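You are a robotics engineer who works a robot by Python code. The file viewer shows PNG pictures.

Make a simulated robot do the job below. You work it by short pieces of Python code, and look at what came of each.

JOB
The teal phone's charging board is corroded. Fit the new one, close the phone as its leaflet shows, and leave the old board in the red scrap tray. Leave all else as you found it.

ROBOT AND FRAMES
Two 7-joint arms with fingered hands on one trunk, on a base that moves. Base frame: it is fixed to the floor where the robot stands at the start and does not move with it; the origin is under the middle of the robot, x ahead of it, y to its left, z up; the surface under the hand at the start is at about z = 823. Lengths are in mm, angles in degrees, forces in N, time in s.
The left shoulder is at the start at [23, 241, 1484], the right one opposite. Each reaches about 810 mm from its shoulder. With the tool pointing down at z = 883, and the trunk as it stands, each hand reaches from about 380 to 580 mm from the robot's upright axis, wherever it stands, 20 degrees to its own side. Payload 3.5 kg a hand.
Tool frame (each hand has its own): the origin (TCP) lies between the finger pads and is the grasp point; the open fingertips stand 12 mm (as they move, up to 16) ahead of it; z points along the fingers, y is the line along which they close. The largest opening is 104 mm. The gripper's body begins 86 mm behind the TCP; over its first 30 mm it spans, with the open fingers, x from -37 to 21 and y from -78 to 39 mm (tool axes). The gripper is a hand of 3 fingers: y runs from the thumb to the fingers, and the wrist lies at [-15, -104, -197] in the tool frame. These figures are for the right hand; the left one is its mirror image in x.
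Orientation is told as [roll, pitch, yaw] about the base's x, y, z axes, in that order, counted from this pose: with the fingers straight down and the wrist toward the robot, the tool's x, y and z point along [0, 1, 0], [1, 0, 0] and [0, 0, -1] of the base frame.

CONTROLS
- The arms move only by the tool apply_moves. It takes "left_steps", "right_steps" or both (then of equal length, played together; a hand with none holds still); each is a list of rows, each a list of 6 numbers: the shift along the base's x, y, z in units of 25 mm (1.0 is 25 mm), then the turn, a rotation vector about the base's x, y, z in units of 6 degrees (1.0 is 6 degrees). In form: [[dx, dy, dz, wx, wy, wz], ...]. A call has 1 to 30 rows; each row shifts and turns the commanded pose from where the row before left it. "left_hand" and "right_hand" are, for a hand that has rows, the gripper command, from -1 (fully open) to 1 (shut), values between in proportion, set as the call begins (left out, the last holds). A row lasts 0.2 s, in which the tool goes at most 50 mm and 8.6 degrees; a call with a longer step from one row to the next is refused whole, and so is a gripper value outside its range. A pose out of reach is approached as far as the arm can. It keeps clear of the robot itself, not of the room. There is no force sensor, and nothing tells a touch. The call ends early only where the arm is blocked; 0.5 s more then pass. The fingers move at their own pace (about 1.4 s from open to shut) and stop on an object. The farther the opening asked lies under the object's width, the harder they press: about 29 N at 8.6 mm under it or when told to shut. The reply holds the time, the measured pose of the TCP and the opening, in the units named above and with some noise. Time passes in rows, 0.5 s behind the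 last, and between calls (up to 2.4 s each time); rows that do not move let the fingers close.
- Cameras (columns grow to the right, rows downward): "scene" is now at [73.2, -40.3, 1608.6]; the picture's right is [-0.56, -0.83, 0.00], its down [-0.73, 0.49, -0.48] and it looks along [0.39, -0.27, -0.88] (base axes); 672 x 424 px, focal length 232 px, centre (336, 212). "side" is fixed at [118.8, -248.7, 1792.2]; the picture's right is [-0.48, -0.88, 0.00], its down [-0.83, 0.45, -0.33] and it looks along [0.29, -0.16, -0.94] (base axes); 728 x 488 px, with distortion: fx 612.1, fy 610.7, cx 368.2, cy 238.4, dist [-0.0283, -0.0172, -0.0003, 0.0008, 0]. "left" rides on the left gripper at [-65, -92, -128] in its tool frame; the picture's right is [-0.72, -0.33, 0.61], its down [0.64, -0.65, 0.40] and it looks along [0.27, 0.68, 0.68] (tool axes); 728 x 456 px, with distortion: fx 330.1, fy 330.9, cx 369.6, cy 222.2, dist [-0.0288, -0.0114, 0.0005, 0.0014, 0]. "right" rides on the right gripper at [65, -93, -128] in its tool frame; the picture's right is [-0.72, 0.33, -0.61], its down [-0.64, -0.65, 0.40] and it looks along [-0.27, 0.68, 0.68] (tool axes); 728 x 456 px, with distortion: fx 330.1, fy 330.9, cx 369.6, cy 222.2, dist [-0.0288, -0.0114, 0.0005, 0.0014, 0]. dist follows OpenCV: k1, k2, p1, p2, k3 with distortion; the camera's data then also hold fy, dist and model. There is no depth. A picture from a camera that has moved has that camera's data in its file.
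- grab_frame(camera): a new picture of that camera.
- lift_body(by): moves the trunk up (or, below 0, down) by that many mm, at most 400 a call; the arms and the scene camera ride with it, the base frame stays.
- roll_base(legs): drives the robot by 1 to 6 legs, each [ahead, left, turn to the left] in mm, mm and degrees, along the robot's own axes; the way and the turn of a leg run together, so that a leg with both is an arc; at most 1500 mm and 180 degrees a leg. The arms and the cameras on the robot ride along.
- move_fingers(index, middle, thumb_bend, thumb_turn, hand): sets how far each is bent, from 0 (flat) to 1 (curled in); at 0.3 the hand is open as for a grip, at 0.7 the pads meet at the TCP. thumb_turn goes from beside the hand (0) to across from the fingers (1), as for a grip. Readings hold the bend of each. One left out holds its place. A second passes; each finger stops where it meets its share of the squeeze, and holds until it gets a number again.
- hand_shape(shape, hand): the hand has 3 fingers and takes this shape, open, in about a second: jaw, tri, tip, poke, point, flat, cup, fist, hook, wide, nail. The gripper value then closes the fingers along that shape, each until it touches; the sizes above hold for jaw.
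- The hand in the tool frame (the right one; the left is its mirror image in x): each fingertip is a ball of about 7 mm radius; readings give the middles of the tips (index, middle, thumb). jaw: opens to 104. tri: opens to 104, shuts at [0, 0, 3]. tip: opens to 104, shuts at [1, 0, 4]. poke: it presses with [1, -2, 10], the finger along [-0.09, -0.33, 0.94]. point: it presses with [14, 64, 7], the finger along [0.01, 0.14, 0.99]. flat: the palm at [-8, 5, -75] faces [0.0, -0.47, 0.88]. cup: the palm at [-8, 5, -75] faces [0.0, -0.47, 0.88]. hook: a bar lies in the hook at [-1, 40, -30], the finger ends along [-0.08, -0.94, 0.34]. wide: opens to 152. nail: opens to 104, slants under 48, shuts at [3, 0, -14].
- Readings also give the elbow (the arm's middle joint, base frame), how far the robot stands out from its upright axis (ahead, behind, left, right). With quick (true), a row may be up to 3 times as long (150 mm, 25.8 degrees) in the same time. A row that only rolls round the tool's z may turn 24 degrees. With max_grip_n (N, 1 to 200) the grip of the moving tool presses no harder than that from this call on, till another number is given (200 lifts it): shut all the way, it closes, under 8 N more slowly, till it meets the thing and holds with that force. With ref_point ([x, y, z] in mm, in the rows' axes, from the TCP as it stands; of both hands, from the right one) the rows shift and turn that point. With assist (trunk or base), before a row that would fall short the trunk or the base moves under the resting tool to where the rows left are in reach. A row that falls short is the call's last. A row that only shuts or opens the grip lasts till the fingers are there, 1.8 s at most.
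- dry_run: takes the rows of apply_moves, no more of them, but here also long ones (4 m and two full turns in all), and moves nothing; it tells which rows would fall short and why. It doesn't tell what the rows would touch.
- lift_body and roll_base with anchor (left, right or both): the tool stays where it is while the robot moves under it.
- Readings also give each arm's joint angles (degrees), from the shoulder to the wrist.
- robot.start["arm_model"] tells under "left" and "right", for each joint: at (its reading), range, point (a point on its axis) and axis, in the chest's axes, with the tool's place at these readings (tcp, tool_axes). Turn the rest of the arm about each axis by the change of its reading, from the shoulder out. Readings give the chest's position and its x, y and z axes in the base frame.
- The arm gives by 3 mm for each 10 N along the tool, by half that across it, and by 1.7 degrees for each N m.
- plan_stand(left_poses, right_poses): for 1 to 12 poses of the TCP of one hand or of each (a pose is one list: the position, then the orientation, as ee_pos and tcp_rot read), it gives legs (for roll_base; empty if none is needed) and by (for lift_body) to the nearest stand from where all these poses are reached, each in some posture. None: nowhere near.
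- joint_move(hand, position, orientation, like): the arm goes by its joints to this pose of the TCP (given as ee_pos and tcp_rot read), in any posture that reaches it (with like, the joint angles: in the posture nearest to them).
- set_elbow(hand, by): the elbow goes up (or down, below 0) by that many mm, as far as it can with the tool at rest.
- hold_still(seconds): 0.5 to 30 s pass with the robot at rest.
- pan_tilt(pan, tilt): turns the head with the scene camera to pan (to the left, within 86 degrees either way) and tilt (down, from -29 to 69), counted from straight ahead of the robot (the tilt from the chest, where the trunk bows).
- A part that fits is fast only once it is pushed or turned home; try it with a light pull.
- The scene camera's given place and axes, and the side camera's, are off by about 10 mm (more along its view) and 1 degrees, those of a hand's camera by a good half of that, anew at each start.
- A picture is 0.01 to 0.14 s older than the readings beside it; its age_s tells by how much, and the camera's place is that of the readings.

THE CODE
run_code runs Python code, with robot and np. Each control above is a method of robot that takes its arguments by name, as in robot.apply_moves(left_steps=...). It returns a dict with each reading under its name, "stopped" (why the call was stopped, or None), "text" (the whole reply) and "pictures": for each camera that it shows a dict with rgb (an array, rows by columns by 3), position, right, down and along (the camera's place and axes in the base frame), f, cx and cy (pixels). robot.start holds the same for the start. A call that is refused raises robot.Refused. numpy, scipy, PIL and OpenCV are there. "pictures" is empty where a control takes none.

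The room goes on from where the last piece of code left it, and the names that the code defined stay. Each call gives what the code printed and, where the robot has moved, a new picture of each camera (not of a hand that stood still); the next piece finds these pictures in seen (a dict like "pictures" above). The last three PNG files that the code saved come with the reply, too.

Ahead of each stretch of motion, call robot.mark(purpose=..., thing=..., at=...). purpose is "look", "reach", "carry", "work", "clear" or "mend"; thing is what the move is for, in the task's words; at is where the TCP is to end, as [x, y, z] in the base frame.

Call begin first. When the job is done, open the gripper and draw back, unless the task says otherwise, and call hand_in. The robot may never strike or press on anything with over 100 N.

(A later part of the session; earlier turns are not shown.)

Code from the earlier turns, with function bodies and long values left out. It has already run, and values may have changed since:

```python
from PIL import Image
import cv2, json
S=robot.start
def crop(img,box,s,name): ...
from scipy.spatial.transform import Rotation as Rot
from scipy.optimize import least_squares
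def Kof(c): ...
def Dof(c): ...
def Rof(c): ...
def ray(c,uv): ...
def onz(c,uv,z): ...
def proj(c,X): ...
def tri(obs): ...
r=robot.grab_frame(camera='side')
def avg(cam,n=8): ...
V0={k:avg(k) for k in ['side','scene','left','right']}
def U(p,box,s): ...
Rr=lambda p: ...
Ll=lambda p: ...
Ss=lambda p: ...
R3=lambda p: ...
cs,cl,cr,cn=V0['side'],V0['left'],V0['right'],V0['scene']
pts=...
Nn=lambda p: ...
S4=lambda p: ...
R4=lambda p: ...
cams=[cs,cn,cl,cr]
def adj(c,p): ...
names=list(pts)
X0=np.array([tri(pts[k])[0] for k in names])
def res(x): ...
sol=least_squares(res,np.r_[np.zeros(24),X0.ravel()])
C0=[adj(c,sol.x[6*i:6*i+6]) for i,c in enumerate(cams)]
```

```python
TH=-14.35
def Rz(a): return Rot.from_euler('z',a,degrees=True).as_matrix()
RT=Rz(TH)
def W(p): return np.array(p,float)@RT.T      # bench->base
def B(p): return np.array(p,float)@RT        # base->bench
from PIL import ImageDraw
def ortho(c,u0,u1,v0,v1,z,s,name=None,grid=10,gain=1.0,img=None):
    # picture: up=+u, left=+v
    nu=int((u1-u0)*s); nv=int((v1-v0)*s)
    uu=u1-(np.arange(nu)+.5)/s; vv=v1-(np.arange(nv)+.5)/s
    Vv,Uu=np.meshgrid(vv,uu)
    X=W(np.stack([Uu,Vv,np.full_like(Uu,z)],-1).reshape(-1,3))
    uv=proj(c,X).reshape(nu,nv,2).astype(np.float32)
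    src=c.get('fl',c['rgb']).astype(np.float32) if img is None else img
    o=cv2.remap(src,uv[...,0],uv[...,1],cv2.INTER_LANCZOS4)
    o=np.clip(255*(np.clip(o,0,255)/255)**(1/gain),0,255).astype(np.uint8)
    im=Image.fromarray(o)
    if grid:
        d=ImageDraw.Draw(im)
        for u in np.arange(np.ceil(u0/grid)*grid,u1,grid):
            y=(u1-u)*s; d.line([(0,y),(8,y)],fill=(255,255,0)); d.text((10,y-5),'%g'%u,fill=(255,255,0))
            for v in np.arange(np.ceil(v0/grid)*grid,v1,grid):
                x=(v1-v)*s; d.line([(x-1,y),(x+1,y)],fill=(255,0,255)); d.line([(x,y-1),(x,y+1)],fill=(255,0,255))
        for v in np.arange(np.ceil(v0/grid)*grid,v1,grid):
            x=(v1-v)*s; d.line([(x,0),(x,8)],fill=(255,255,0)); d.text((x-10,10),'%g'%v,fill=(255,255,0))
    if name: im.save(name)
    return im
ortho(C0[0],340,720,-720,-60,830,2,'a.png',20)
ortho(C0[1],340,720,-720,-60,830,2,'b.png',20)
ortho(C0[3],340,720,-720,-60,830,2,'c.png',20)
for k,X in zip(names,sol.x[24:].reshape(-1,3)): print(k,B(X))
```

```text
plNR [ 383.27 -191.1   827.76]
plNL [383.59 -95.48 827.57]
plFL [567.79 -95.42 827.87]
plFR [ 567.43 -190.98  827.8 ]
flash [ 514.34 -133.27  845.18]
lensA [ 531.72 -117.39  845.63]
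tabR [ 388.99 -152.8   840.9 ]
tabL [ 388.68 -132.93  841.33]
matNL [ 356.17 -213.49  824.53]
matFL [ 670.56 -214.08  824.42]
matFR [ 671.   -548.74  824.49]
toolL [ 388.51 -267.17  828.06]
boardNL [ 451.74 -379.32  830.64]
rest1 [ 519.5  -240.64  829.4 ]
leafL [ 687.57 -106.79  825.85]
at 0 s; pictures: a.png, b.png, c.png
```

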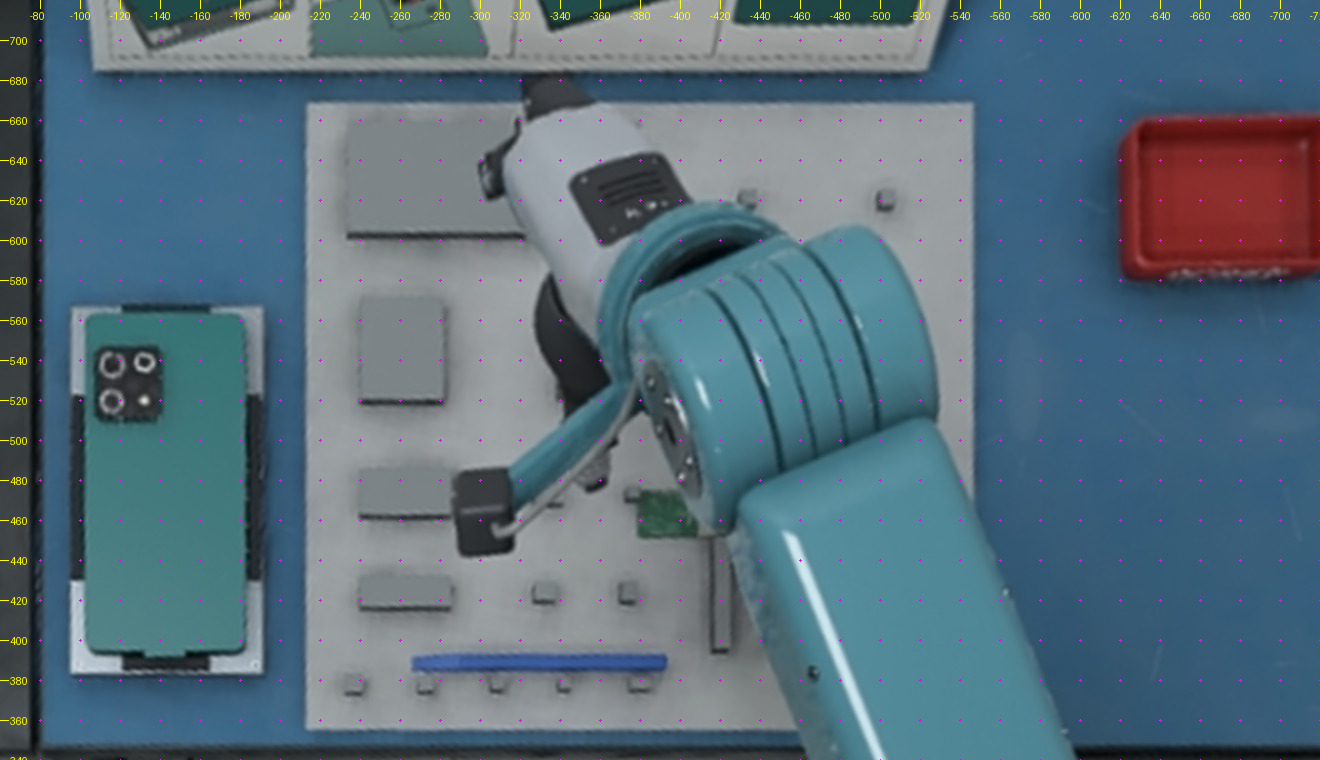

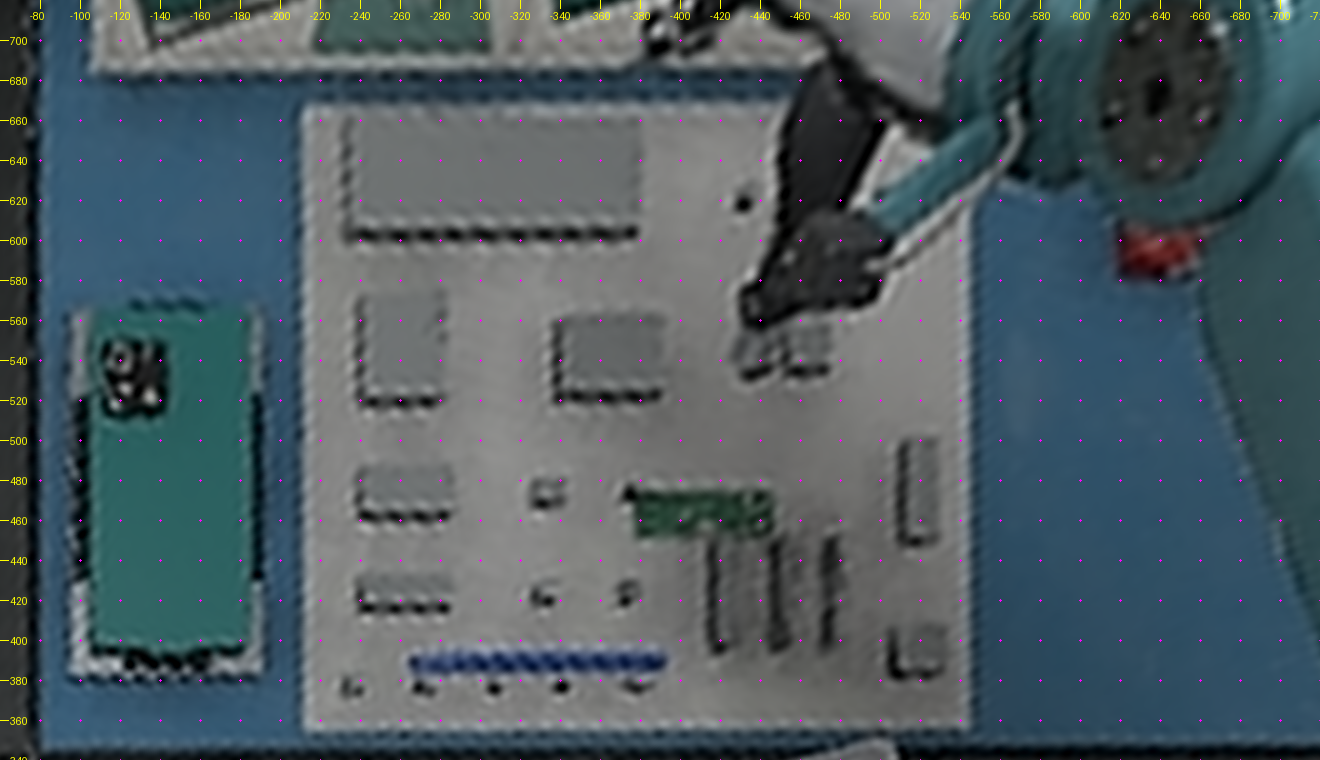

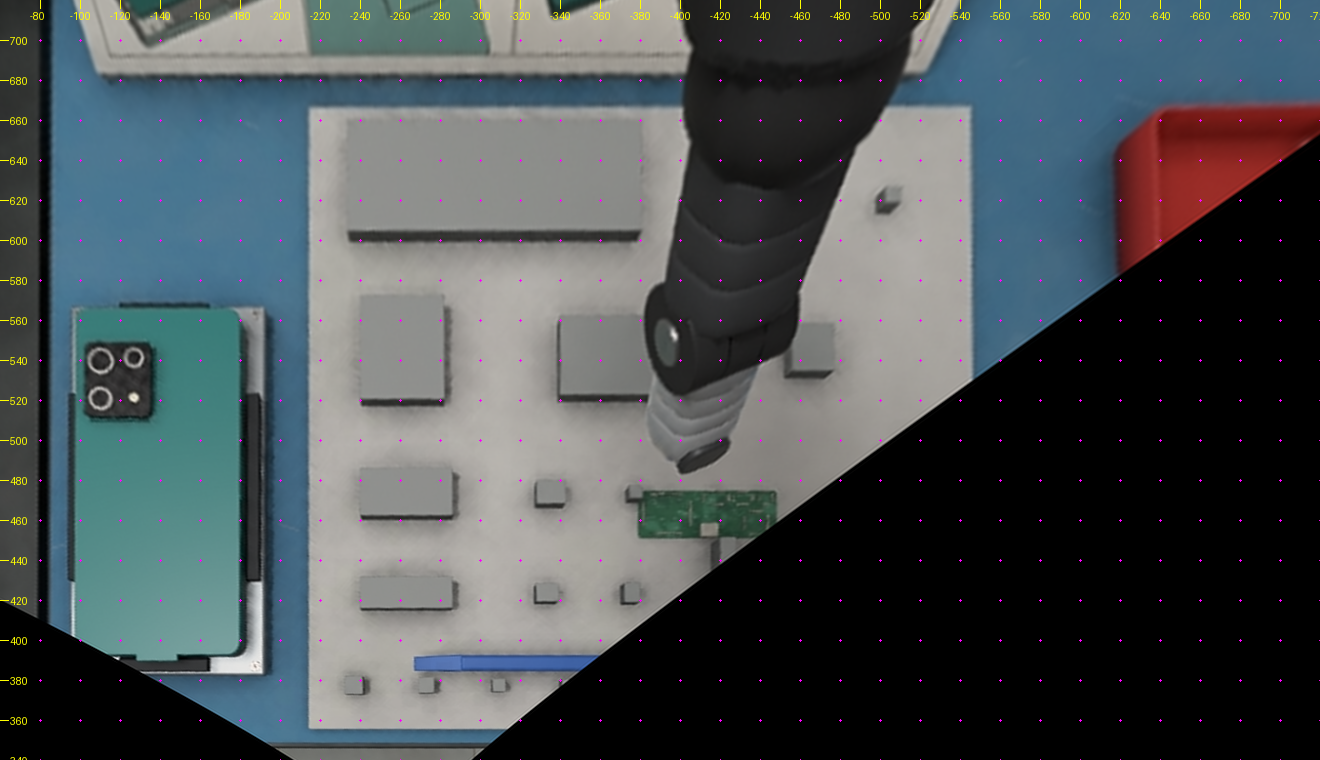

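```python
AM=S['arm_model']
def fk(side,q,full=False):
    m=AM[side]; R=np.eye(3); t=np.zeros(3); ps=[]
    for i in range(7):
        a=np.array(m['axis'][i]); a=a/np.linalg.norm(a); p=np.array(m['point'][i])
        ps.append(R@p+t)
        Ri=Rot.from_rotvec(a*np.radians(q[i]-m['at'][i])).as_matrix()
        t=R@(p-Ri@p)+t; R=R@Ri
    out=(R@np.array(m['tcp'])+t, R@np.array(m['tool_axes']).T)
    return out+(np.array(ps),) if full else out
R0=np.array([[0,1,0],[1,0,0],[0,0,-1.]]).T
def Rtool(rpy): return Rot.from_euler('xyz',rpy,degrees=True).as_matrix()@R0
def rpy_of(R): return Rot.from_matrix(R@R0.T).as_euler('xyz',degrees=True)
def ik(side,p,R,q0=None):
    m=AM[side]; lo,hi=np.array(m['range']).T; q0=np.array(m['at'] if q0 is None else q0,float)
    def f(q):
        pp,RR=fk(side,q); return np.r_[pp-p,np.degrees(Rot.from_matrix(RR@R.T).as_rotvec())*3,(q-q0)*.003]
    s=least_squares(f,np.clip(q0,lo+4,hi-4),bounds=(lo+3,hi-3),max_nfev=60)
    return s.x,np.linalg.norm(s.fun[:6])
targets=[('bot0',(405,-143,825),0),('bot90',(440,-143,825),90),('cov90',(475,-143,828),90),('cam',(530,-122,830),0),('covrest',(632,-307,820),0),
('coilrest',(545,-262,820),90),('coil0',(545,-365,820),0),('r',(425,-263,820),0),('small',(377,-237,815),0),('small90',(377,-237,815),90),('flex',(425,-475,815),90),('flex2',(425,-420,815),90),('board',(463,-413,815),0),('tool',(388,-350,815),0),('tray',(612,-665,820),0),('tray-30',(612,-665,820),-30)]
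for du,dv,dz in [(0,-60,-200),(0,-100,-200),(0,-140,-200),(40,-100,-150),(40,-140,-150),(0,-100,-280),(40,-100,-200)]:
    out=[]
    for n,p,y in targets:
        q,e=ik('right',np.array([p[0]-du-2,p[1]-dv,p[2]-1484-dz]),Rtool([0,0,y]))
        out.append('%s:%.0f(e%.0f)'%(n,e,q[3]))
    print(du,dv,dz,' '.join(out))
print(robot.plan_stand(right_poses=[list(W(p))+[0,0,y+TH] for n,p,y in targets if n in('bot0','bot90','cov90','covrest','small','flex','board','tool','tray')])['text'])
```

```text
0 -60 -200 bot0:0(e103) bot90:0(e70) cov90:0(e57) cam:0(e71) covrest:0(e33) coilrest:13(e11) coil0:0(e72) r:0(e105) small:0(e112) small90:0(e87) flex:0(e34) flex2:0(e52) board:0(e90) tool:0(e109) tray:68(e11) tray-30:53(e11)
0 -100 -200 bot0:0(e98) bot90:0(e67) cov90:0(e54) cam:0(e65) covrest:0(e34) coilrest:12(e11) coil0:0(e74) r:0(e103) small:0(e110) small90:0(e87) flex:0(e48) flex2:0(e60) board:0(e93) tool:0(e111) tray:51(e11) tray-30:37(e11)
0 -140 -200 bot0:0(e93) bot90:0(e64) cov90:0(e49) cam:0(e57) covrest:0(e31) coilrest:11(e11) coil0:0(e75) r:0(e101) small:0(e107) small90:0(e87) flex:0(e57) flex2:0(e65) board:0(e95) tool:0(e111) tray:36(e11) tray-30:23(e11)
40 -100 -150 bot0:0(e96) bot90:0(e69) cov90:0(e58) cam:0(e66) covrest:0(e41) coilrest:5(e11) coil0:0(e75) r:0(e101) small:0(e106) small90:0(e87) flex:0(e49) flex2:0(e61) board:0(e91) tool:0(e107) tray:48(e11) tray-30:33(e11)
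40 -140 -150 bot0:0(e90) bot90:0(e65) cov90:0(e53) cam:0(e58) covrest:0(e39) coilrest:5(e11) coil0:0(e76) r:0(e99) small:0(e103) small90:0(e86) flex:0(e58) flex2:0(e66) board:0(e93) tool:0(e107) tray:32(e11) tray-30:18(e11)
0 -100 -280 bot0:0(e110) bot90:0(e81) cov90:0(e69) cam:0(e79) covrest:0(e56) coilrest:0(e35) coil0:0(e87) r:0(e116) small:0(e123) small90:0(e100) flex:0(e66) flex2:0(e75) board:0(e106) tool:0(e124) tray:27(e11) tray-30:12(e11)
40 -100 -200 bot0:0(e105) bot90:0(e80) cov90:0(e70) cam:0(e77) covrest:0(e57) coilrest:0(e39) coil0:0(e86) r:0(e111) small:0(e116) small90:0(e97) flex:0(e64) flex2:0(e73) board:0(e102) tool:0(e117) tray:28(e11) tray-30:12(e11)
legs: [[-75.0, -225.0, 0.0]]
by: -300.0
at 0 s; pictures: scene, side
```

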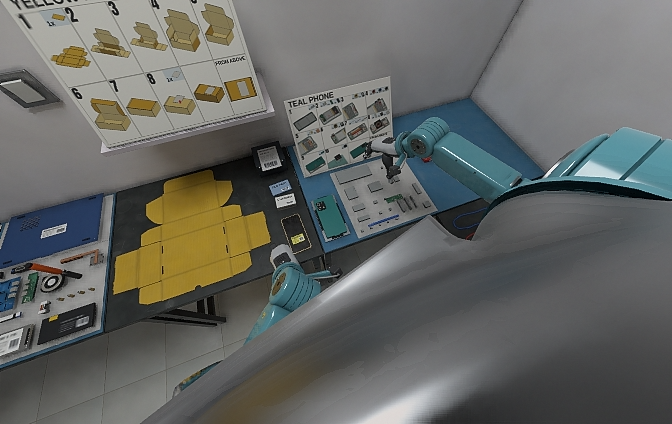

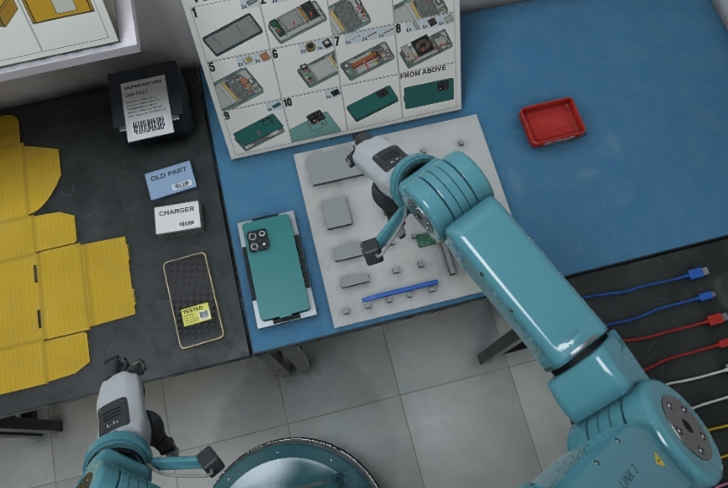

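```python
c=C0[0]
for n,p,z in [('legfoot',(480,358),0),('legfoot2',(305,368),0),('rt1',(566,278),823),('rt2',(610,340),823),('rt3',(728,238),823),('basefront',(285,437),300),('baseL',(215,480),300),('baseR',(378,487),300)]: print(n,B(onz(c,p,z)))
ST=np.array([20,-170,-260.])
out=[]
for n,p,y in targets:
    q,e=ik('right',np.array([p[0]-ST[0]-2,p[1]-ST[1],p[2]-1484-ST[2]]),Rtool([0,0,y])); out.append('%s:%.0f %s'%(n,e,np.round(q)))
print('\n'.join(out))
# sphere model, right hand (tool frame)
HS=np.array([[0,59,2,14],[0,-60,2,12],[0,55,-35,22],[0,-50,-35,18],[0,25,-75,30],[0,-35,-75,28],[-5,-20,-110,45],[-10,-55,-145,50],[-15,-104,-197,60],[65,-93,-128,28],[35,-90,-150,20]],float)
HL=HS*[-1,1,1,1]
sw=[]
for u in (400,440,480,535):
  for v in (-120,-165):
    for z in (825,880,930):
      for y in (0,30,60,90):
        if u>480 and 0<y<90: continue
        sw.append(np.c_[HS[:,:3]@Rtool([0,0,y]).T+[u,v,z],HS[:,3]])
sw=np.concatenate(sw)
CAM={}
for sd in('left','right'):
    Rt=Rtool(S[sd+'_tcp_rot']); c=V0[sd]; CAM[sd]=(Rt.T@(c['position']-S[sd+'_ee_pos']),Rt.T@Rof(c)); print(sd,CAM[sd][0],CAM[sd][1].T.round(3).tolist())
def camat(sd,p,R):
    c=dict(V0[sd]); c['position']=p+R@CAM[sd][0]; c['right'],c['down'],c['along']=(R@CAM[sd][1]).T; return c
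PH=np.array([[385,-105,840],[385,-185,840],[560,-105,840],[560,-185,840],[400,-143,880.]])
def cost(x,vb=False):
    p=x[:3];R=Rtool(x[3:]); c=camat('left',p,R); L=HL[:,:3]@R.T+p
    cl_=(np.linalg.norm(L[:,None]-sw[None,:,:3],axis=2)-HL[:,3][:,None]-sw[None,:,3]).min()
    zt=(L[:,2]-HL[:,3]).min()
    uv=proj(c,PH); T=np.array([420,-143,838.]); d=T-c['position']; el=np.degrees(np.arcsin(-d[2]/np.linalg.norm(d))); az=np.degrees(np.arctan2(d[1],d[0]))
    dep=d@c['along']
    pen=np.maximum(0,uv[:,0]-720).sum()+np.maximum(0,8-uv[:,1]).sum()+np.maximum(0,uv[:,1]-448).sum()+np.maximum(0,np.where(uv[:,1]>330,470,385)-uv[:,0]).sum()
    pen+=5*max(0,25-cl_)+5*max(0,868-zt)+3*max(0,el-35)+1.5*max(0,abs(az+85)-20)+.15*np.abs(x[3:5]).sum()
    if vb: print(x,'clr',cl_,'zmin',zt,'el',el,'az',az,'dep',dep,'cam',c['position'],uv.round().tolist())
    return dep+pen
from scipy.optimize import minimize
rs=[]
rng=np.random.default_rng(0)
for i in range(12):
    s=minimize(cost,np.array([480,30,900,0,0,-40])+rng.normal(size=6)*[30,20,10,10,10,15],method='Powell'); rs.append((s.fun,s.x))
for f,x in sorted(rs,key=lambda a:a[0])[:4]:
    print(f); cost(x,1); print(ik('left',x[:3]-ST-[2,0,1484],Rtool(x[3:])))
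```

```text
legfoot [ 316.31 -604.7     0.  ]
legfoot2 [ 412.48 -105.23    0.  ]
rt1 [ 343.47 -601.89  823.  ]
rt2 [ 229.21 -635.72  823.  ]
rt3 [ 341.56 -897.11  823.  ]
basefront [229.54 -43.75 300.  ]
baseL [175.7  131.02 300.  ]
baseR [  70.94 -226.19  300.  ]
bot0:0 [ 12.  -6. -46. 101. -22. -87.  43.]
bot90:0 [ 40.   9. -51.  78.  62. -72. -46.]
cov90:0 [ 46.   7. -52.  67.  67. -70. -52.]
cam:0 [ 41.  -6. -55.  69.  -0. -77.  55.]
covrest:0 [ 48.  11. -48.  58.  19. -59.  37.]
coilrest:0 [ 50.   6. -30.  44.  63. -80. -78.]
coil0:0 [ 27.  21. -31.  90.  13. -71.  31.]
r:0 [ 11.  13. -39. 112.  -7. -85.  40.]
small:0 [ -1.   3. -36. 117. -19. -84.  34.]
small90:0 [ 23.  23. -38. 101.  60. -79. -49.]
flex:0 [ 29.  48. -34.  80.  91. -78. -81.]
flex2:0 [ 24.  37. -24.  86.  77. -85. -74.]
board:0 [  8.  28. -20. 110.  13. -73.  28.]
tool:0 [ -4.  18. -22. 124.  -2. -80.  29.]
tray:0 [ 51.  30.  -5.  28.  41. -50. -32.]
tray-30:0 [ 43.  28.  -8.  45.  14. -54.  20.]
left [ -64.69  -93.46 -129.35] [[-0.719, -0.326, 0.614], [0.641, -0.654, 0.402], [0.27, 0.682, 0.679]]
right [  62.41  -92.29 -130.12] [[-0.721, 0.325, -0.611], [-0.638, -0.654, 0.405], [-0.268, 0.683, 0.68]]
193.50616507557427
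[483.59  32.45 904.38   5.57 -18.92 -39.11] clr 26.79112791392526 zmin 871.0448487202389 el 35.38478088272117 az -66.77441285457621 dep 188.67874531691683 cam [335.65  53.57 989.93] [[712.0, 110.0], [720.0, 8.0], [453.0, 170.0], [484.0, 105.0], [654.0, 8.0]]
(array([ 14.32,  46.63, -26.61, 115.31,  45.38, -45.42,  -1.97]), np.float64(0.006860242045290241))
197.227167954775
[470.68  36.48 899.96   4.43 -17.46 -34.72] clr 35.382110728237436 zmin 868.0480010605877 el 35.55456426485177 az -63.31712177136002 dep 189.75498477111122 cam [324.4   47.22 990.16] [[697.0, 114.0], [720.0, 8.0], [449.0, 158.0], [484.0, 92.0], [649.0, 8.0]]
(array([ 10.78,  45.81, -24.3 , 118.63,  39.65, -48.77,   4.24]), np.float64(0.00748440799111518))
211.04080934226363
[469.01  40.64 887.67  -2.43  -5.43 -29.78] clr 40.12521854896539 zmin 868.0000174032208 el 40.98057115716985 az -68.71718598295608 dep 191.91717357420035 cam [ 348.04   41.72 1010.21] [[684.0, 125.0], [720.0, 17.0], [427.0, 124.0], [469.0, 56.0], [665.0, 8.0]]
(array([ 16.38,  38.15, -21.13, 113.03,  44.37, -67.43,   3.23]), np.float64(0.0010523654271432418))
214.27372826927567
[467.95  18.86 916.7   -2.24 -35.78 -38.97] clr 25.00009848994005 zmin 868.0000001175389 el 28.844962581833737 az -62.88594186191761 dep 205.40059107814747 cam [311.62  68.66 968.97] [[700.0, 206.0], [720.0, 123.0], [468.0, 246.0], [505.0, 193.0], [646.0, 116.0]]
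(array([ 22.81,  64.  , -51.96, 113.86,  23.93,  -5.72,  35.45]), np.float64(0.0072405544324366106))
at 0 s; pictures: none, as the robot has not moved
```

```python
robot.mark(purpose='reach',thing='teal phone',at=[float(a) for a in W([401,-588,1050])])
r=robot.roll_base(legs=[[0,-171,TH]])
print(r['text'])
if not r['stopped']:
    r=robot.lift_body(by=-260,anchor='both'); print(r['text'])
```

```text
time_s: 2.1
left_ee_pos: [240.5, -278.2, 1004.7]
left_tcp_rot: [0.0, 0.0, -14.3]
left_width: 103.6
left_shape: jaw
left_bend: [0.3, 0.3, 0.3, 0.97]
left_fingertips: [[-6.0, 58.0, 3.7], [10.3, 59.3, 3.8], [0.4, -59.4, 2.3]]
left_joint angles: [3.1, 1.3, -63.0, 99.9, -29.9, -82.7, 62.7]
left_elbow: [81.2, 34.9, 1183.1]
right_ee_pos: [246.2, -669.6, 1051.0]
right_tcp_rot: [-0.1, 0.0, -14.3]
right_width: 103.7
right_shape: jaw
right_bend: [0.3, 0.3, 0.3, 0.97]
right_fingertips: [[5.9, 58.4, 2.4], [-11.2, 58.9, 3.9], [-0.4, -58.6, 1.9]]
right_joint angles: [-13.4, 43.6, 4.5, 105.3, 37.8, -53.7, 9.1]
right_elbow: [-132.8, -607.1, 1267.7]
trunk travel left (down, up): [-578.0, 176.0]
robot x, y, heading: [-23.1, -167.4, -14.5]
stands out: [458.0, 240.0, 305.0, 517.0]
chest position: [-17.7, -167.7, 1484.6]
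chest axes: [[0.9688, -0.2479, -0.0079], [0.2479, 0.9688, -0.0007], [0.0078, -0.0012, 1.0]]
head pan, tilt: [-34.0, 61.6]
time_s: 2.5
left_ee_pos: [239.6, -278.7, 1005.7]
left_tcp_rot: [0.0, 0.0, -14.4]
left_width: 103.6
left_shape: jaw
left_bend: [0.3, 0.3, 0.3, 0.97]
left_fingertips: [[-6.0, 58.0, 3.7], [10.3, 59.3, 3.8], [0.4, -59.4, 2.3]]
left_joint angles: [3.1, 1.3, -63.0, 99.9, -29.9, -82.7, 62.7]
left_elbow: [81.2, 34.9, 1183.1]
left hand out of reach, approached as far as the arm can: row 1
right_ee_pos: [245.1, -668.8, 1050.1]
right_tcp_rot: [-0.1, 0.0, -14.3]
right_width: 103.7
right_shape: jaw
right_bend: [0.3, 0.3, 0.3, 0.97]
right_fingertips: [[5.9, 58.4, 2.4], [-11.2, 58.9, 3.9], [-0.4, -58.6, 1.9]]
right_joint angles: [-13.4, 43.6, 4.5, 105.3, 37.8, -53.7, 9.1]
right_elbow: [-132.8, -607.1, 1267.7]
trunk travel left (down, up): [-576.0, 178.0]
robot x, y, heading: [-23.2, -167.6, -14.5]
stands out: [458.0, 240.0, 305.0, 518.0]
chest position: [-17.8, -169.4, 1484.4]
chest axes: [[0.9687, -0.2479, -0.0078], [0.2479, 0.9688, -0.0003], [0.0077, -0.0017, 1.0]]
head pan, tilt: [-34.0, 61.6]
at 3 s; pictures: scene, right, left, side
```

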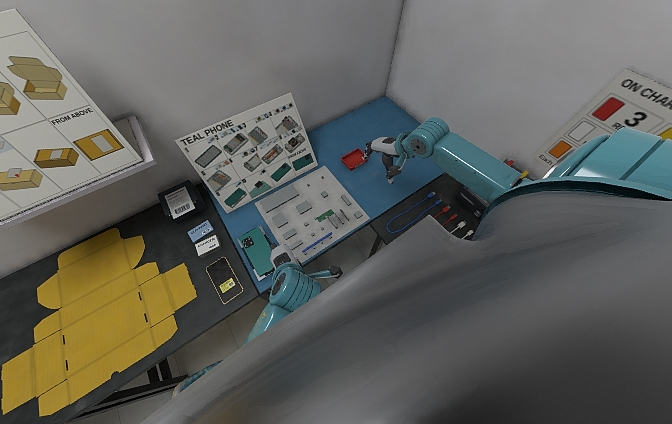

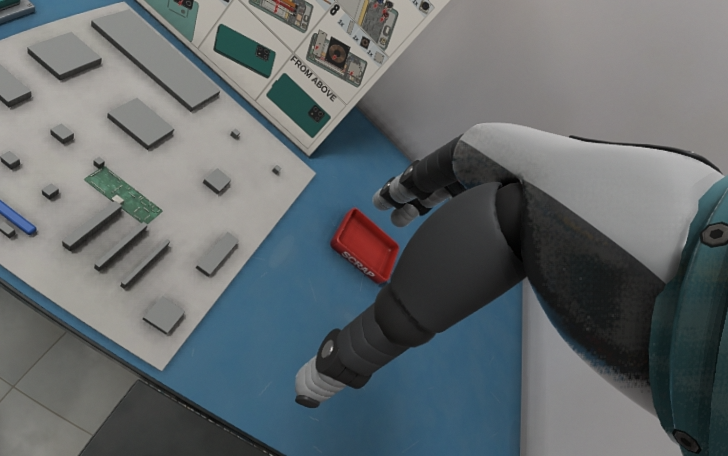

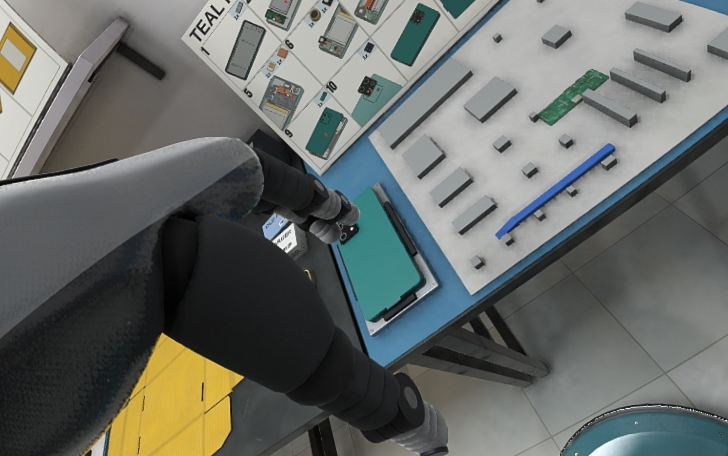

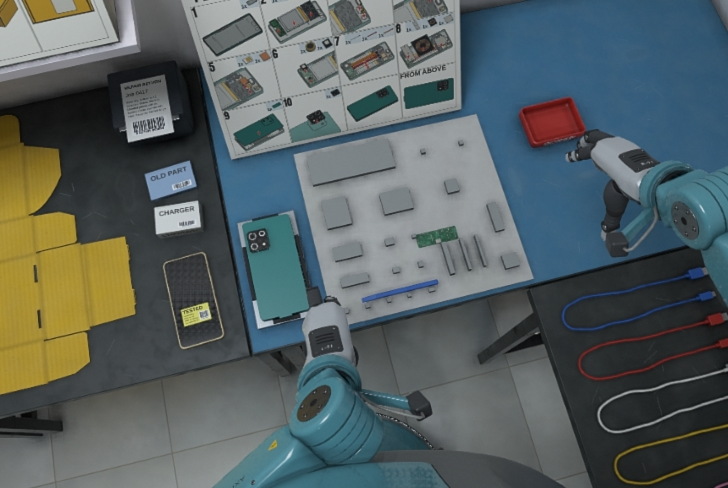

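```python
last=r
V1={k:avg(k) for k in ['side','scene','left','right']}
for sd in('left','right'):
    Rt=Rtool(r[sd+'_tcp_rot']); c=V1[sd]; print(sd,Rt.T@(c['position']-r[sd+'_ee_pos']),c['position'],seen[sd]['position'],c['sd'],(Rt.T@Rof(c)).T.round(4).tolist())
crop(V1['left']['rgb'],(430,10,728,300),4,'a.png')
crop(V1['right']['rgb'],(0,110,300,380),4,'b.png')
crop(V1['right']['rgb'],(160,0,460,170),4,'c.png')
```

```text
left [ -64.49  -90.71 -128.8 ] [ 135.7 -318.6 1134.5] [ 135.7 -318.6 1134.5] [0. 0. 0.] [[-0.7187, -0.327, 0.6137], [0.6411, -0.6534, 0.4026], [0.2693, 0.6827, 0.6792]]
right [  63.26  -91.83 -129.71] [ 171.8 -584.6 1179.7] [ 171.8 -584.6 1179.7] [0. 0. 0.] [[-0.7197, 0.3273, -0.6123], [-0.641, -0.652, 0.405], [-0.2666, 0.684, 0.679]]
at 3 s; pictures: a.png, b.png, c.png
```

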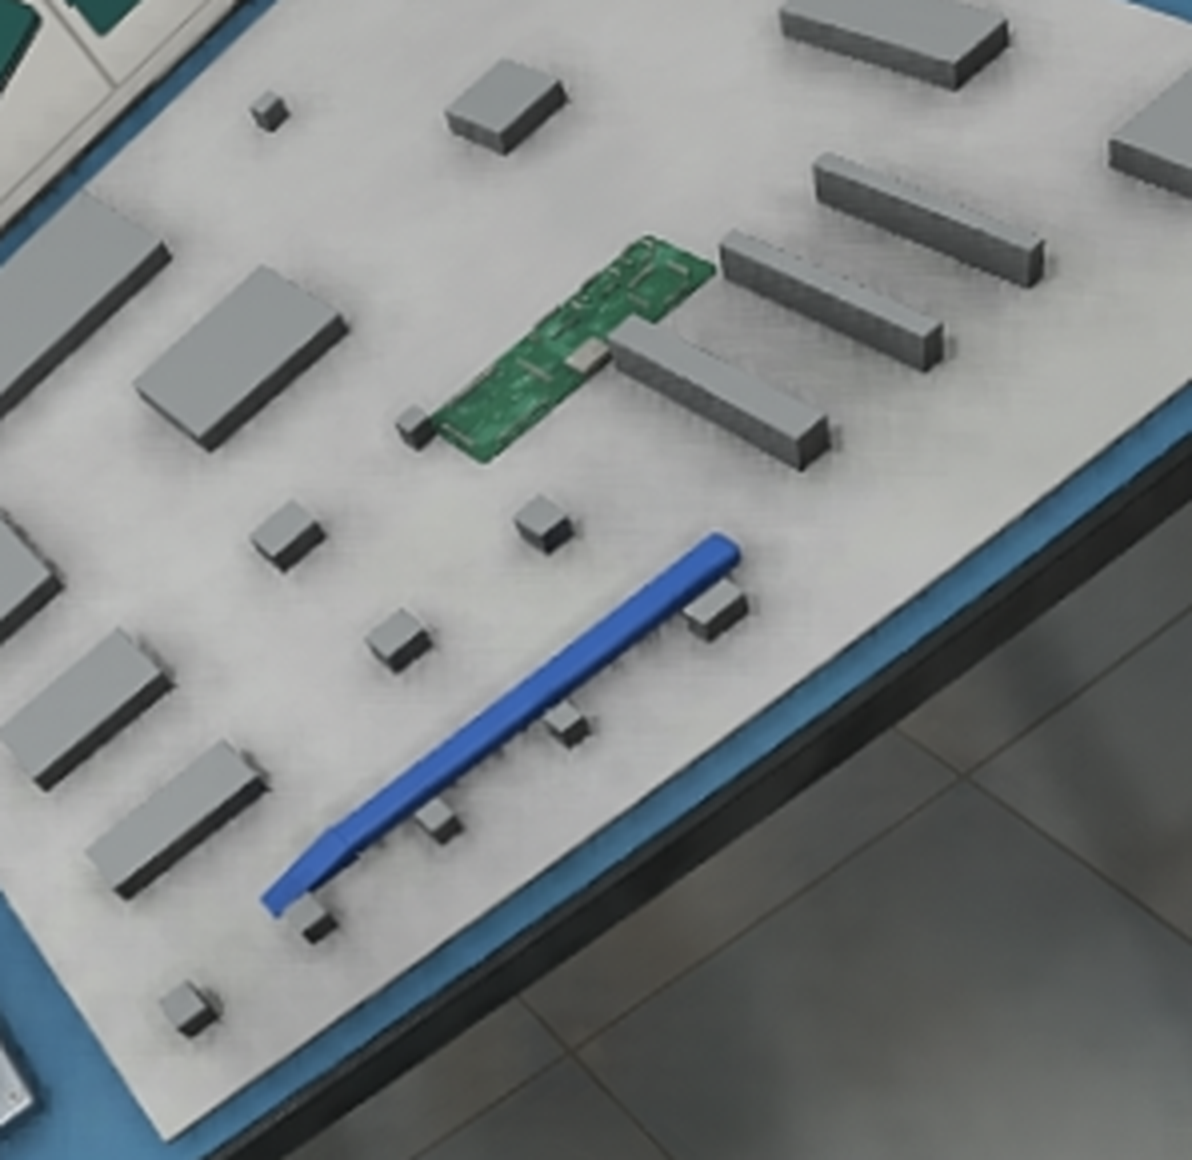

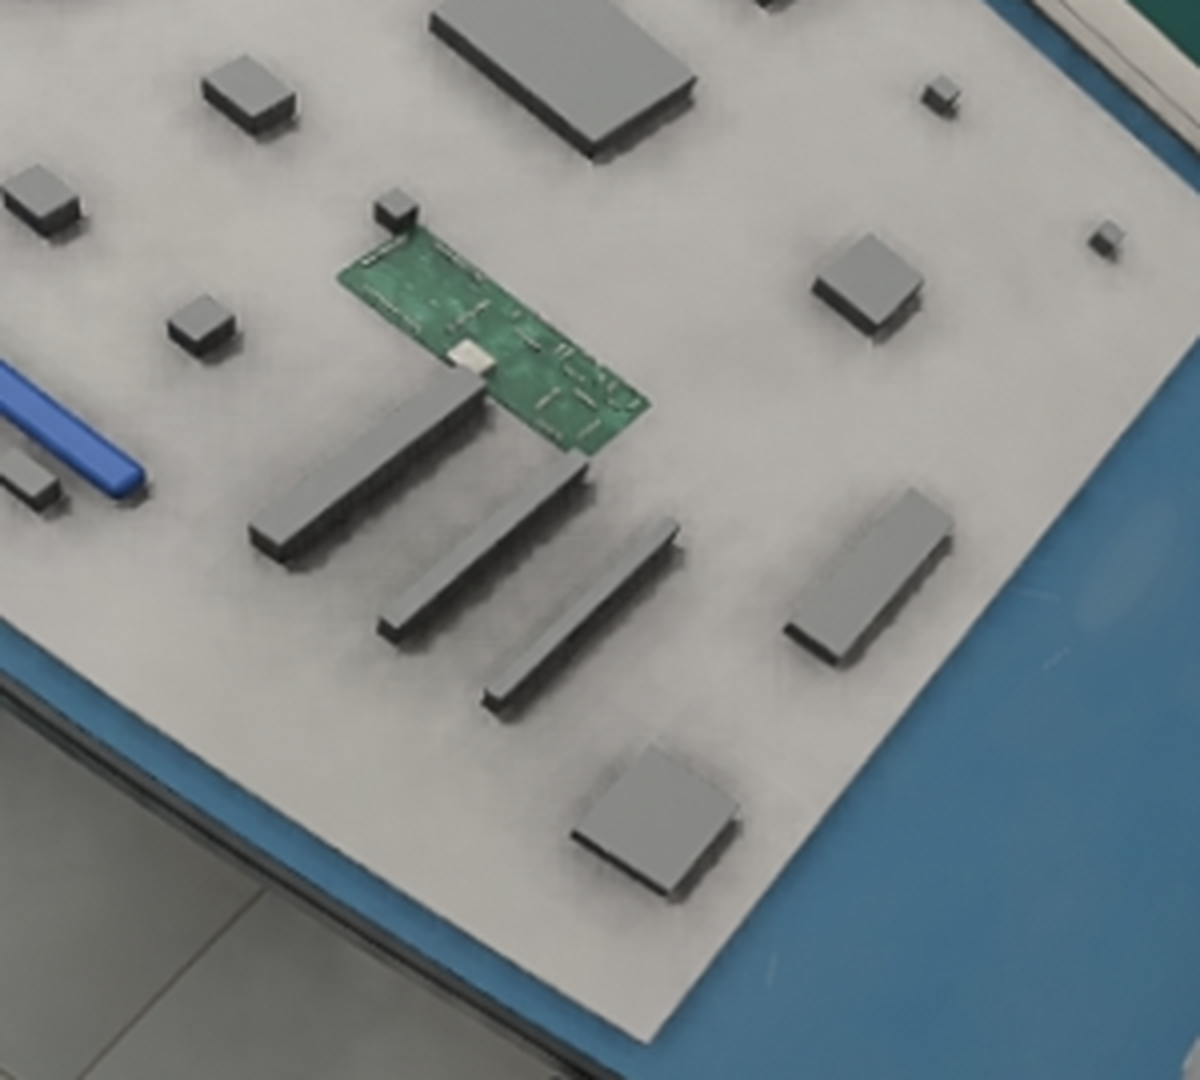

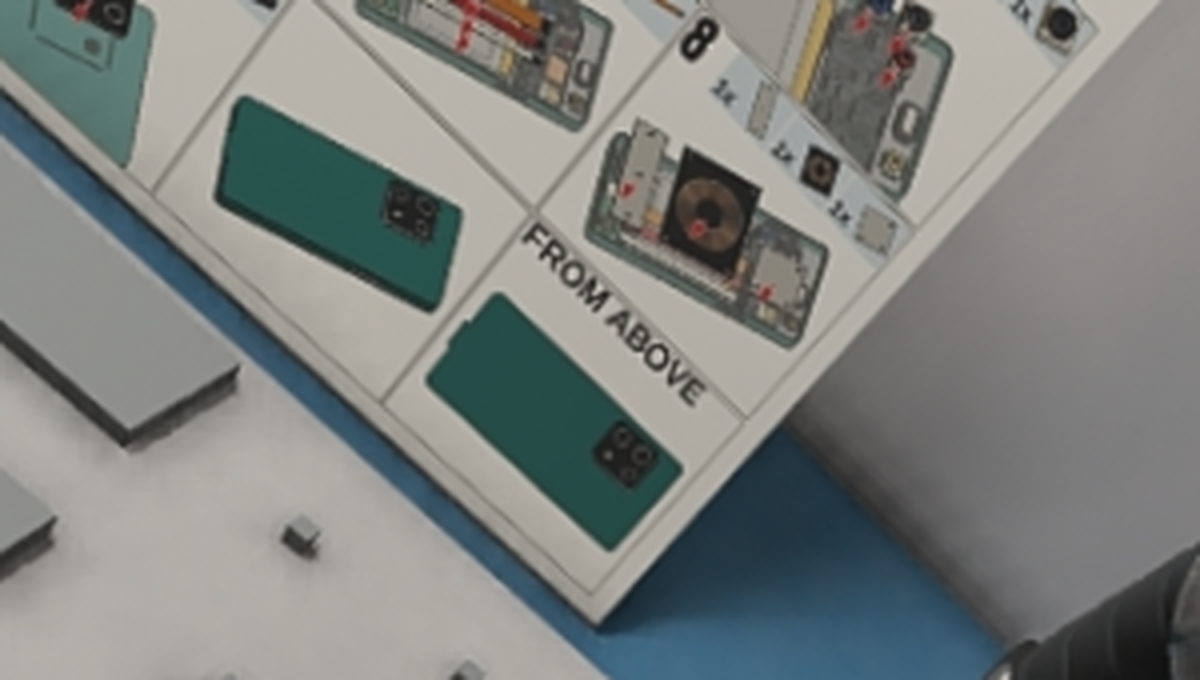

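```python
from scipy.spatial.transform import Slerp
LOG=[]
def Rb(rpy): return RT@Rtool(rpy)          # bench rpy -> base matrix
def cur(sd): return np.array(last[sd+'_ee_pos'],float),Rtool(last[sd+'_tcp_rot'])
CMD={sd:cur(sd) for sd in('left','right')}
def mkrows(p0,R0_,wps,step=35.,rstep=7.,n=None,ease=True):
    Ps=[p0]+[w[0] for w in wps]; Rs=Rot.from_matrix(np.array([R0_]+[w[1] for w in wps]))
    seg=[max(np.linalg.norm(Ps[i+1]-Ps[i])/step,np.degrees((Rs[i+1]*Rs[i].inv()).magnitude())/rstep,1e-6) for i in range(len(wps))]
    T=np.r_[0,np.cumsum(seg)]; L=T[-1]
    if n is None: n=max(1,int(np.ceil(L+(1.2 if ease and L>2 else 0))))
    w=np.ones(n)
    if ease and n>3: w[0]=w[-1]=.45
    t=np.r_[0,np.cumsum(w)]/w.sum()*L; t=np.clip(t,0,L)
    pp=np.stack([np.interp(t,T,np.array(Ps)[:,k]) for k in range(3)],1); rr=Slerp(T,Rs)(t)
    return [list(map(float,np.r_[(pp[i+1]-pp[i])/25,np.degrees((rr[i+1]*rr[i].inv()).as_rotvec())/6])) for i in range(n)]
def show(r,sd='right'):
    p=B(r[sd+'_ee_pos']); print(sd,'t',r['time_s'],'bench',p,rpy_of(RT.T@Rtool(r[sd+'_tcp_rot'])),'w',r[sd+'_width'],'tips',r[sd+'_fingertips'],'bend',r[sd+'_bend'],'stop',r['stopped'],[l for l in r['text'].split('\n') if 'reach' in l or 'block' in l or 'short' in l or 'back' in l])
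def go(right=None,left=None,step=35.,rstep=7.,ease=True,dry=False,**kw):
    global last
    a={}; ws={}
    for sd,w in(('right',right),('left',left)):
        if w is not None: ws[sd]=[(W(p),Rb(o) if np.ndim(o)==1 else RT@o) for p,o in w]
    n=max(len(mkrows(*CMD[sd],ws[sd],step,rstep,ease=ease)) for sd in ws)
    for sd in ws: a[sd+'_steps']=mkrows(*CMD[sd],ws[sd],step,rstep,n,ease)
    if dry: print(n,robot.dry_run(**a)['text']); return
    r=robot.apply_moves(**a,**kw); last=r; LOG.append(r)
    for sd in ws: CMD[sd]=ws[sd][-1]; show(r,sd)
    return r
def mark(pu,th,p): robot.mark(purpose=pu,thing=th,at=[float(round(a,1)) for a in W(p)])
LP=([475,38,912],[3,-22,-38])
go(left=[([400,-40,985],[1,-10,-18]),LP],right=[([450,-340,985],[0,0,40])],dry=True)
for n,p,z in [('charger',(155,233),850),('charger',(201,226),850),('bl',(178,349),832),('bl',(205,252),832)]: print(n,B(onz(C0[0],p,z)))
cost(np.r_[LP[0],LP[1]].astype(float),1)
```

```text
11 every row is in reach
left fingertips at the last pose, as now bent (base frame): [[499.0, -128.0, 930.0], [513.0, -118.0, 930.0], [437.0, -38.0, 888.0]]
right fingertips at the last pose, as now bent (base frame): [[402.0, -411.0, 982.0], [410.0, -426.0, 981.0], [299.0, -467.0, 983.0]]
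charger [573.23  34.48 850.  ]
charger [567.07 -40.41 850.  ]
bl [380.95  31.25 832.  ]
bl [527.94 -36.15 832.  ]
[475.  38. 912.   3. -22. -38.] clr 36.89971459411157 zmin 875.6717780324093 el 34.361417774529855 az -65.50742464131088 dep 201.8486895791135 cam [325.64  64.12 993.62] [[704.0, 134.0], [719.0, 40.0], [461.0, 182.0], [493.0, 122.0], [653.0, 39.0]]
at 3 s; pictures: scene, side
```

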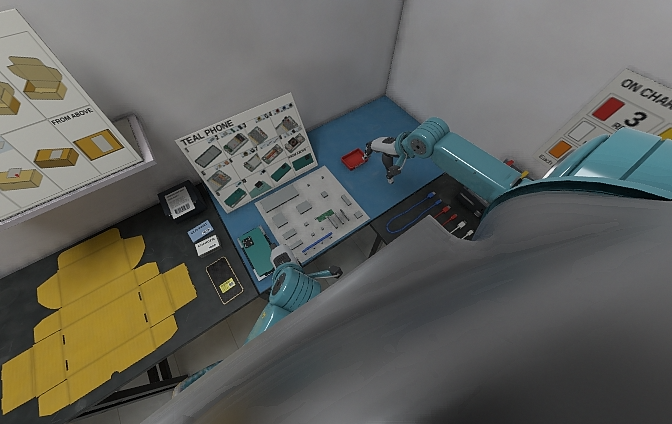

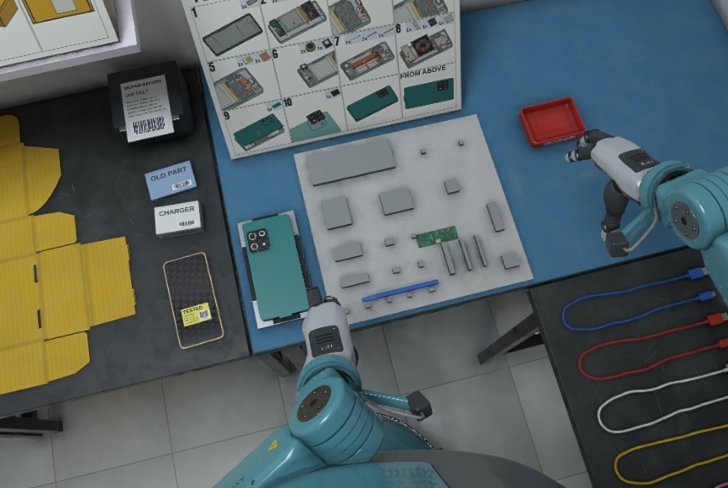

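```python
mark('reach','teal phone',[450,-340,985])
r=go(left=[([400,-40,985],[1,-10,-18]),LP],right=[([450,-340,985],[0,0,40])])
V2={k:avg(k) for k in ['left','right']}; r2=r
r=robot.lift_body(by=-260,anchor='both'); last=r; LOG.append(r); print(r['text'])
V3={k:avg(k) for k in ['left','right','side','scene']}; r3=r
for V,rr in((V2,r2),(V3,r3)):
  for sd in('left','right'):
    Rt=Rtool(rr[sd+'_tcp_rot']); c=V[sd]; print(sd,Rt.T@(c['position']-rr[sd+'_ee_pos']),CMD[sd][1].T@(c['position']-CMD[sd][0]),c['position'])
crop(V3['left']['rgb'],(430,10,728,230),4,'a.png')
```

```text
right t 5.2 bench [ 449.95 -339.37  982.9 ] [ 0.    0.2  40.05] w 103.7 tips [[5.9, 58.4, 2.4], [-11.2, 58.9, 3.9], [-0.4, -58.6, 1.9]] bend [0.3, 0.3, 0.3, 0.97] stop None []
left t 5.2 bench [474.78  34.45 913.5 ] [  2.8  -22.   -37.85] w 103.8 tips [[-6.0, 58.0, 3.7], [10.3, 59.3, 3.8], [0.4, -59.4, 2.3]] bend [0.3, 0.3, 0.3, 0.97] stop None []
time_s: 9.8
left_ee_pos: [468.1, -84.4, 914.2]
left_tcp_rot: [2.8, -22.0, -52.1]
left_width: 103.8
left_shape: jaw
left_bend: [0.3, 0.3, 0.3, 0.97]
left_fingertips: [[-6.0, 58.0, 3.7], [10.3, 59.3, 3.8], [0.4, -59.4, 2.3]]
left_joint angles: [51.9, 71.8, -75.5, 125.9, 16.2, -25.2, 51.0]
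left_elbow: [255.6, 297.8, 1139.3]
right_ee_pos: [351.8, -439.4, 984.2]
right_tcp_rot: [0.1, 0.2, 25.7]
right_width: 103.7
right_shape: jaw
right_bend: [0.3, 0.3, 0.3, 0.97]
right_fingertips: [[5.9, 58.4, 2.4], [-11.2, 58.9, 3.9], [-0.4, -58.6, 1.9]]
right_joint angles: [33.6, 33.5, -19.3, 129.6, 50.7, -96.2, 7.5]
right_elbow: [76.1, -603.5, 1006.9]
trunk travel left (down, up): [-316.0, 438.0]
robot x, y, heading: [-23.2, -167.6, -14.5]
stands out: [518.0, 240.0, 586.0, 470.0]
chest position: [18.9, -179.0, 1221.5]
chest axes: [[0.9624, -0.2463, -0.1145], [0.248, 0.9688, 0.0], [0.1109, -0.0284, 0.9934]]
head pan, tilt: [-34.0, 61.6]
left [ -64.81  -92.65 -128.87] [ -67.62  -90.05 -129.83] [330.9 -22.8 995.2]
right [  65.29  -92.77 -129.68] [  65.73  -92.01 -127.9 ] [ 240.3 -421.5 1112.9]
left [ -62.97  -93.01 -128.17] [ -66.35  -90.2  -129.83] [331.8 -21.9 995.2]
right [  64.88  -93.52 -128.86] [  65.9   -92.37 -128.5 ] [ 239.9 -421.5 1113.5]
at 10 s; pictures: scene, right, left, side, a.png
```

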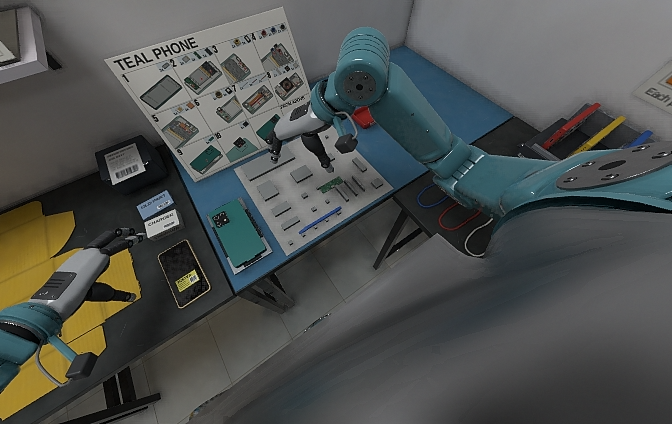

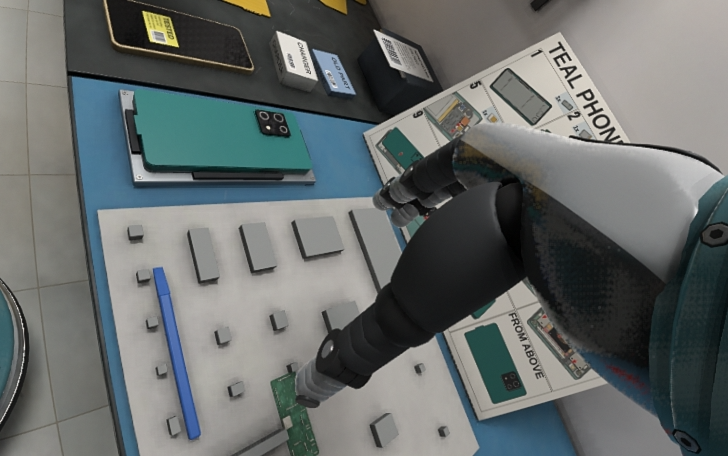

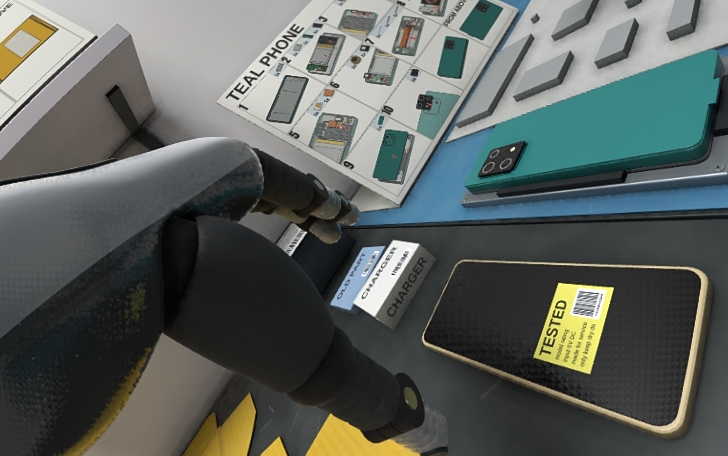

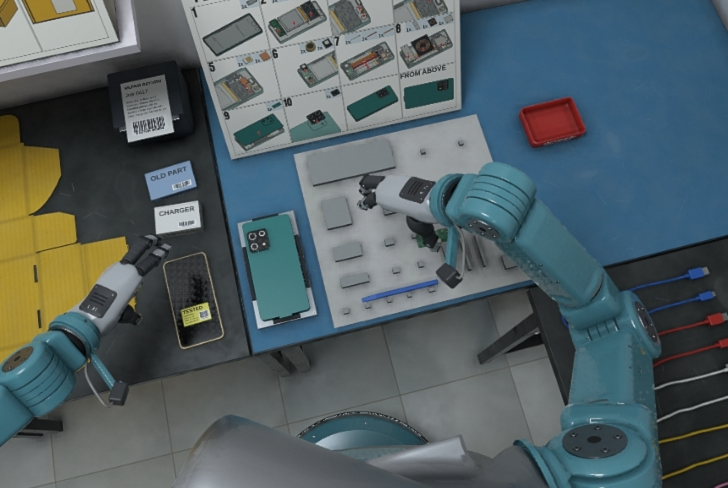

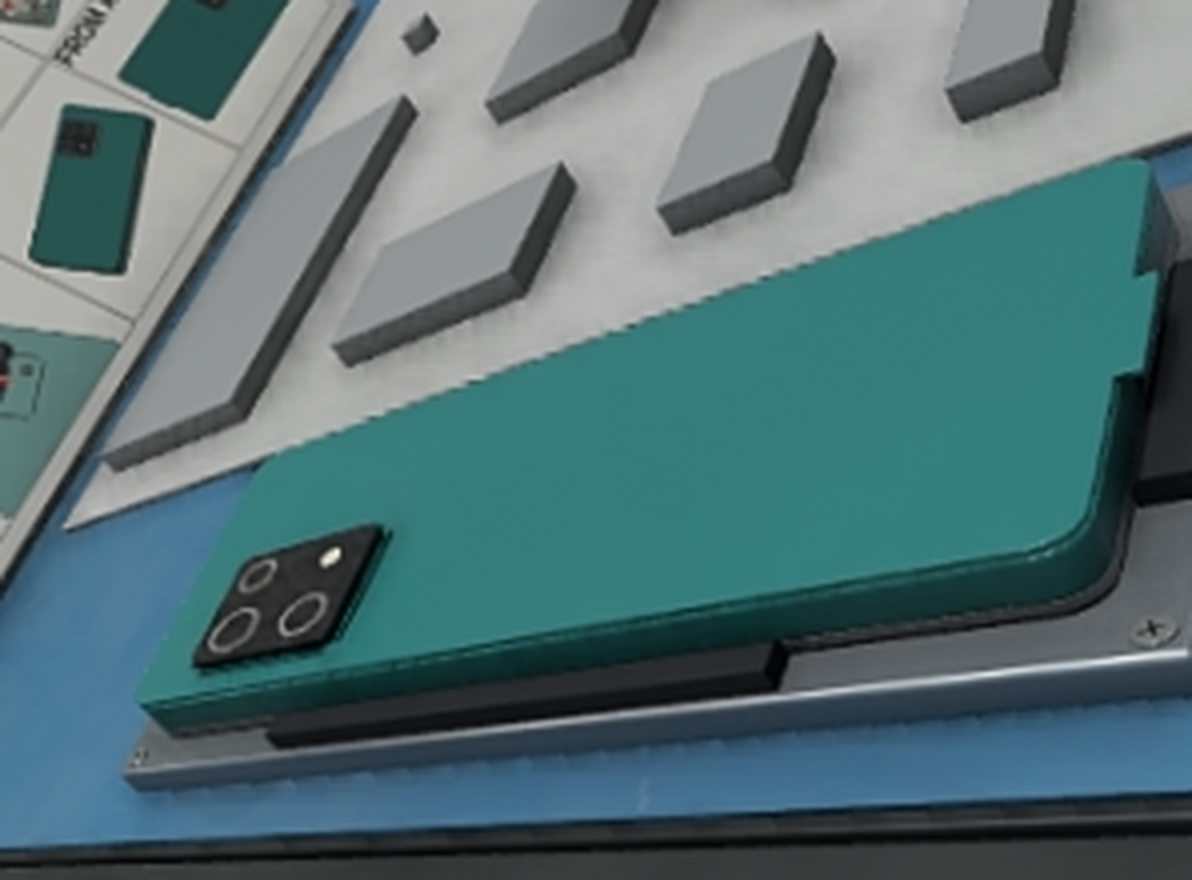

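```python
cS=adj(V1['side'],sol.x[:6])
ortho(cS,345,680,-560,-200,831,3.6,'a.png',20,gain=1.0)
```

```text
at 10 s; pictures: a.png
```

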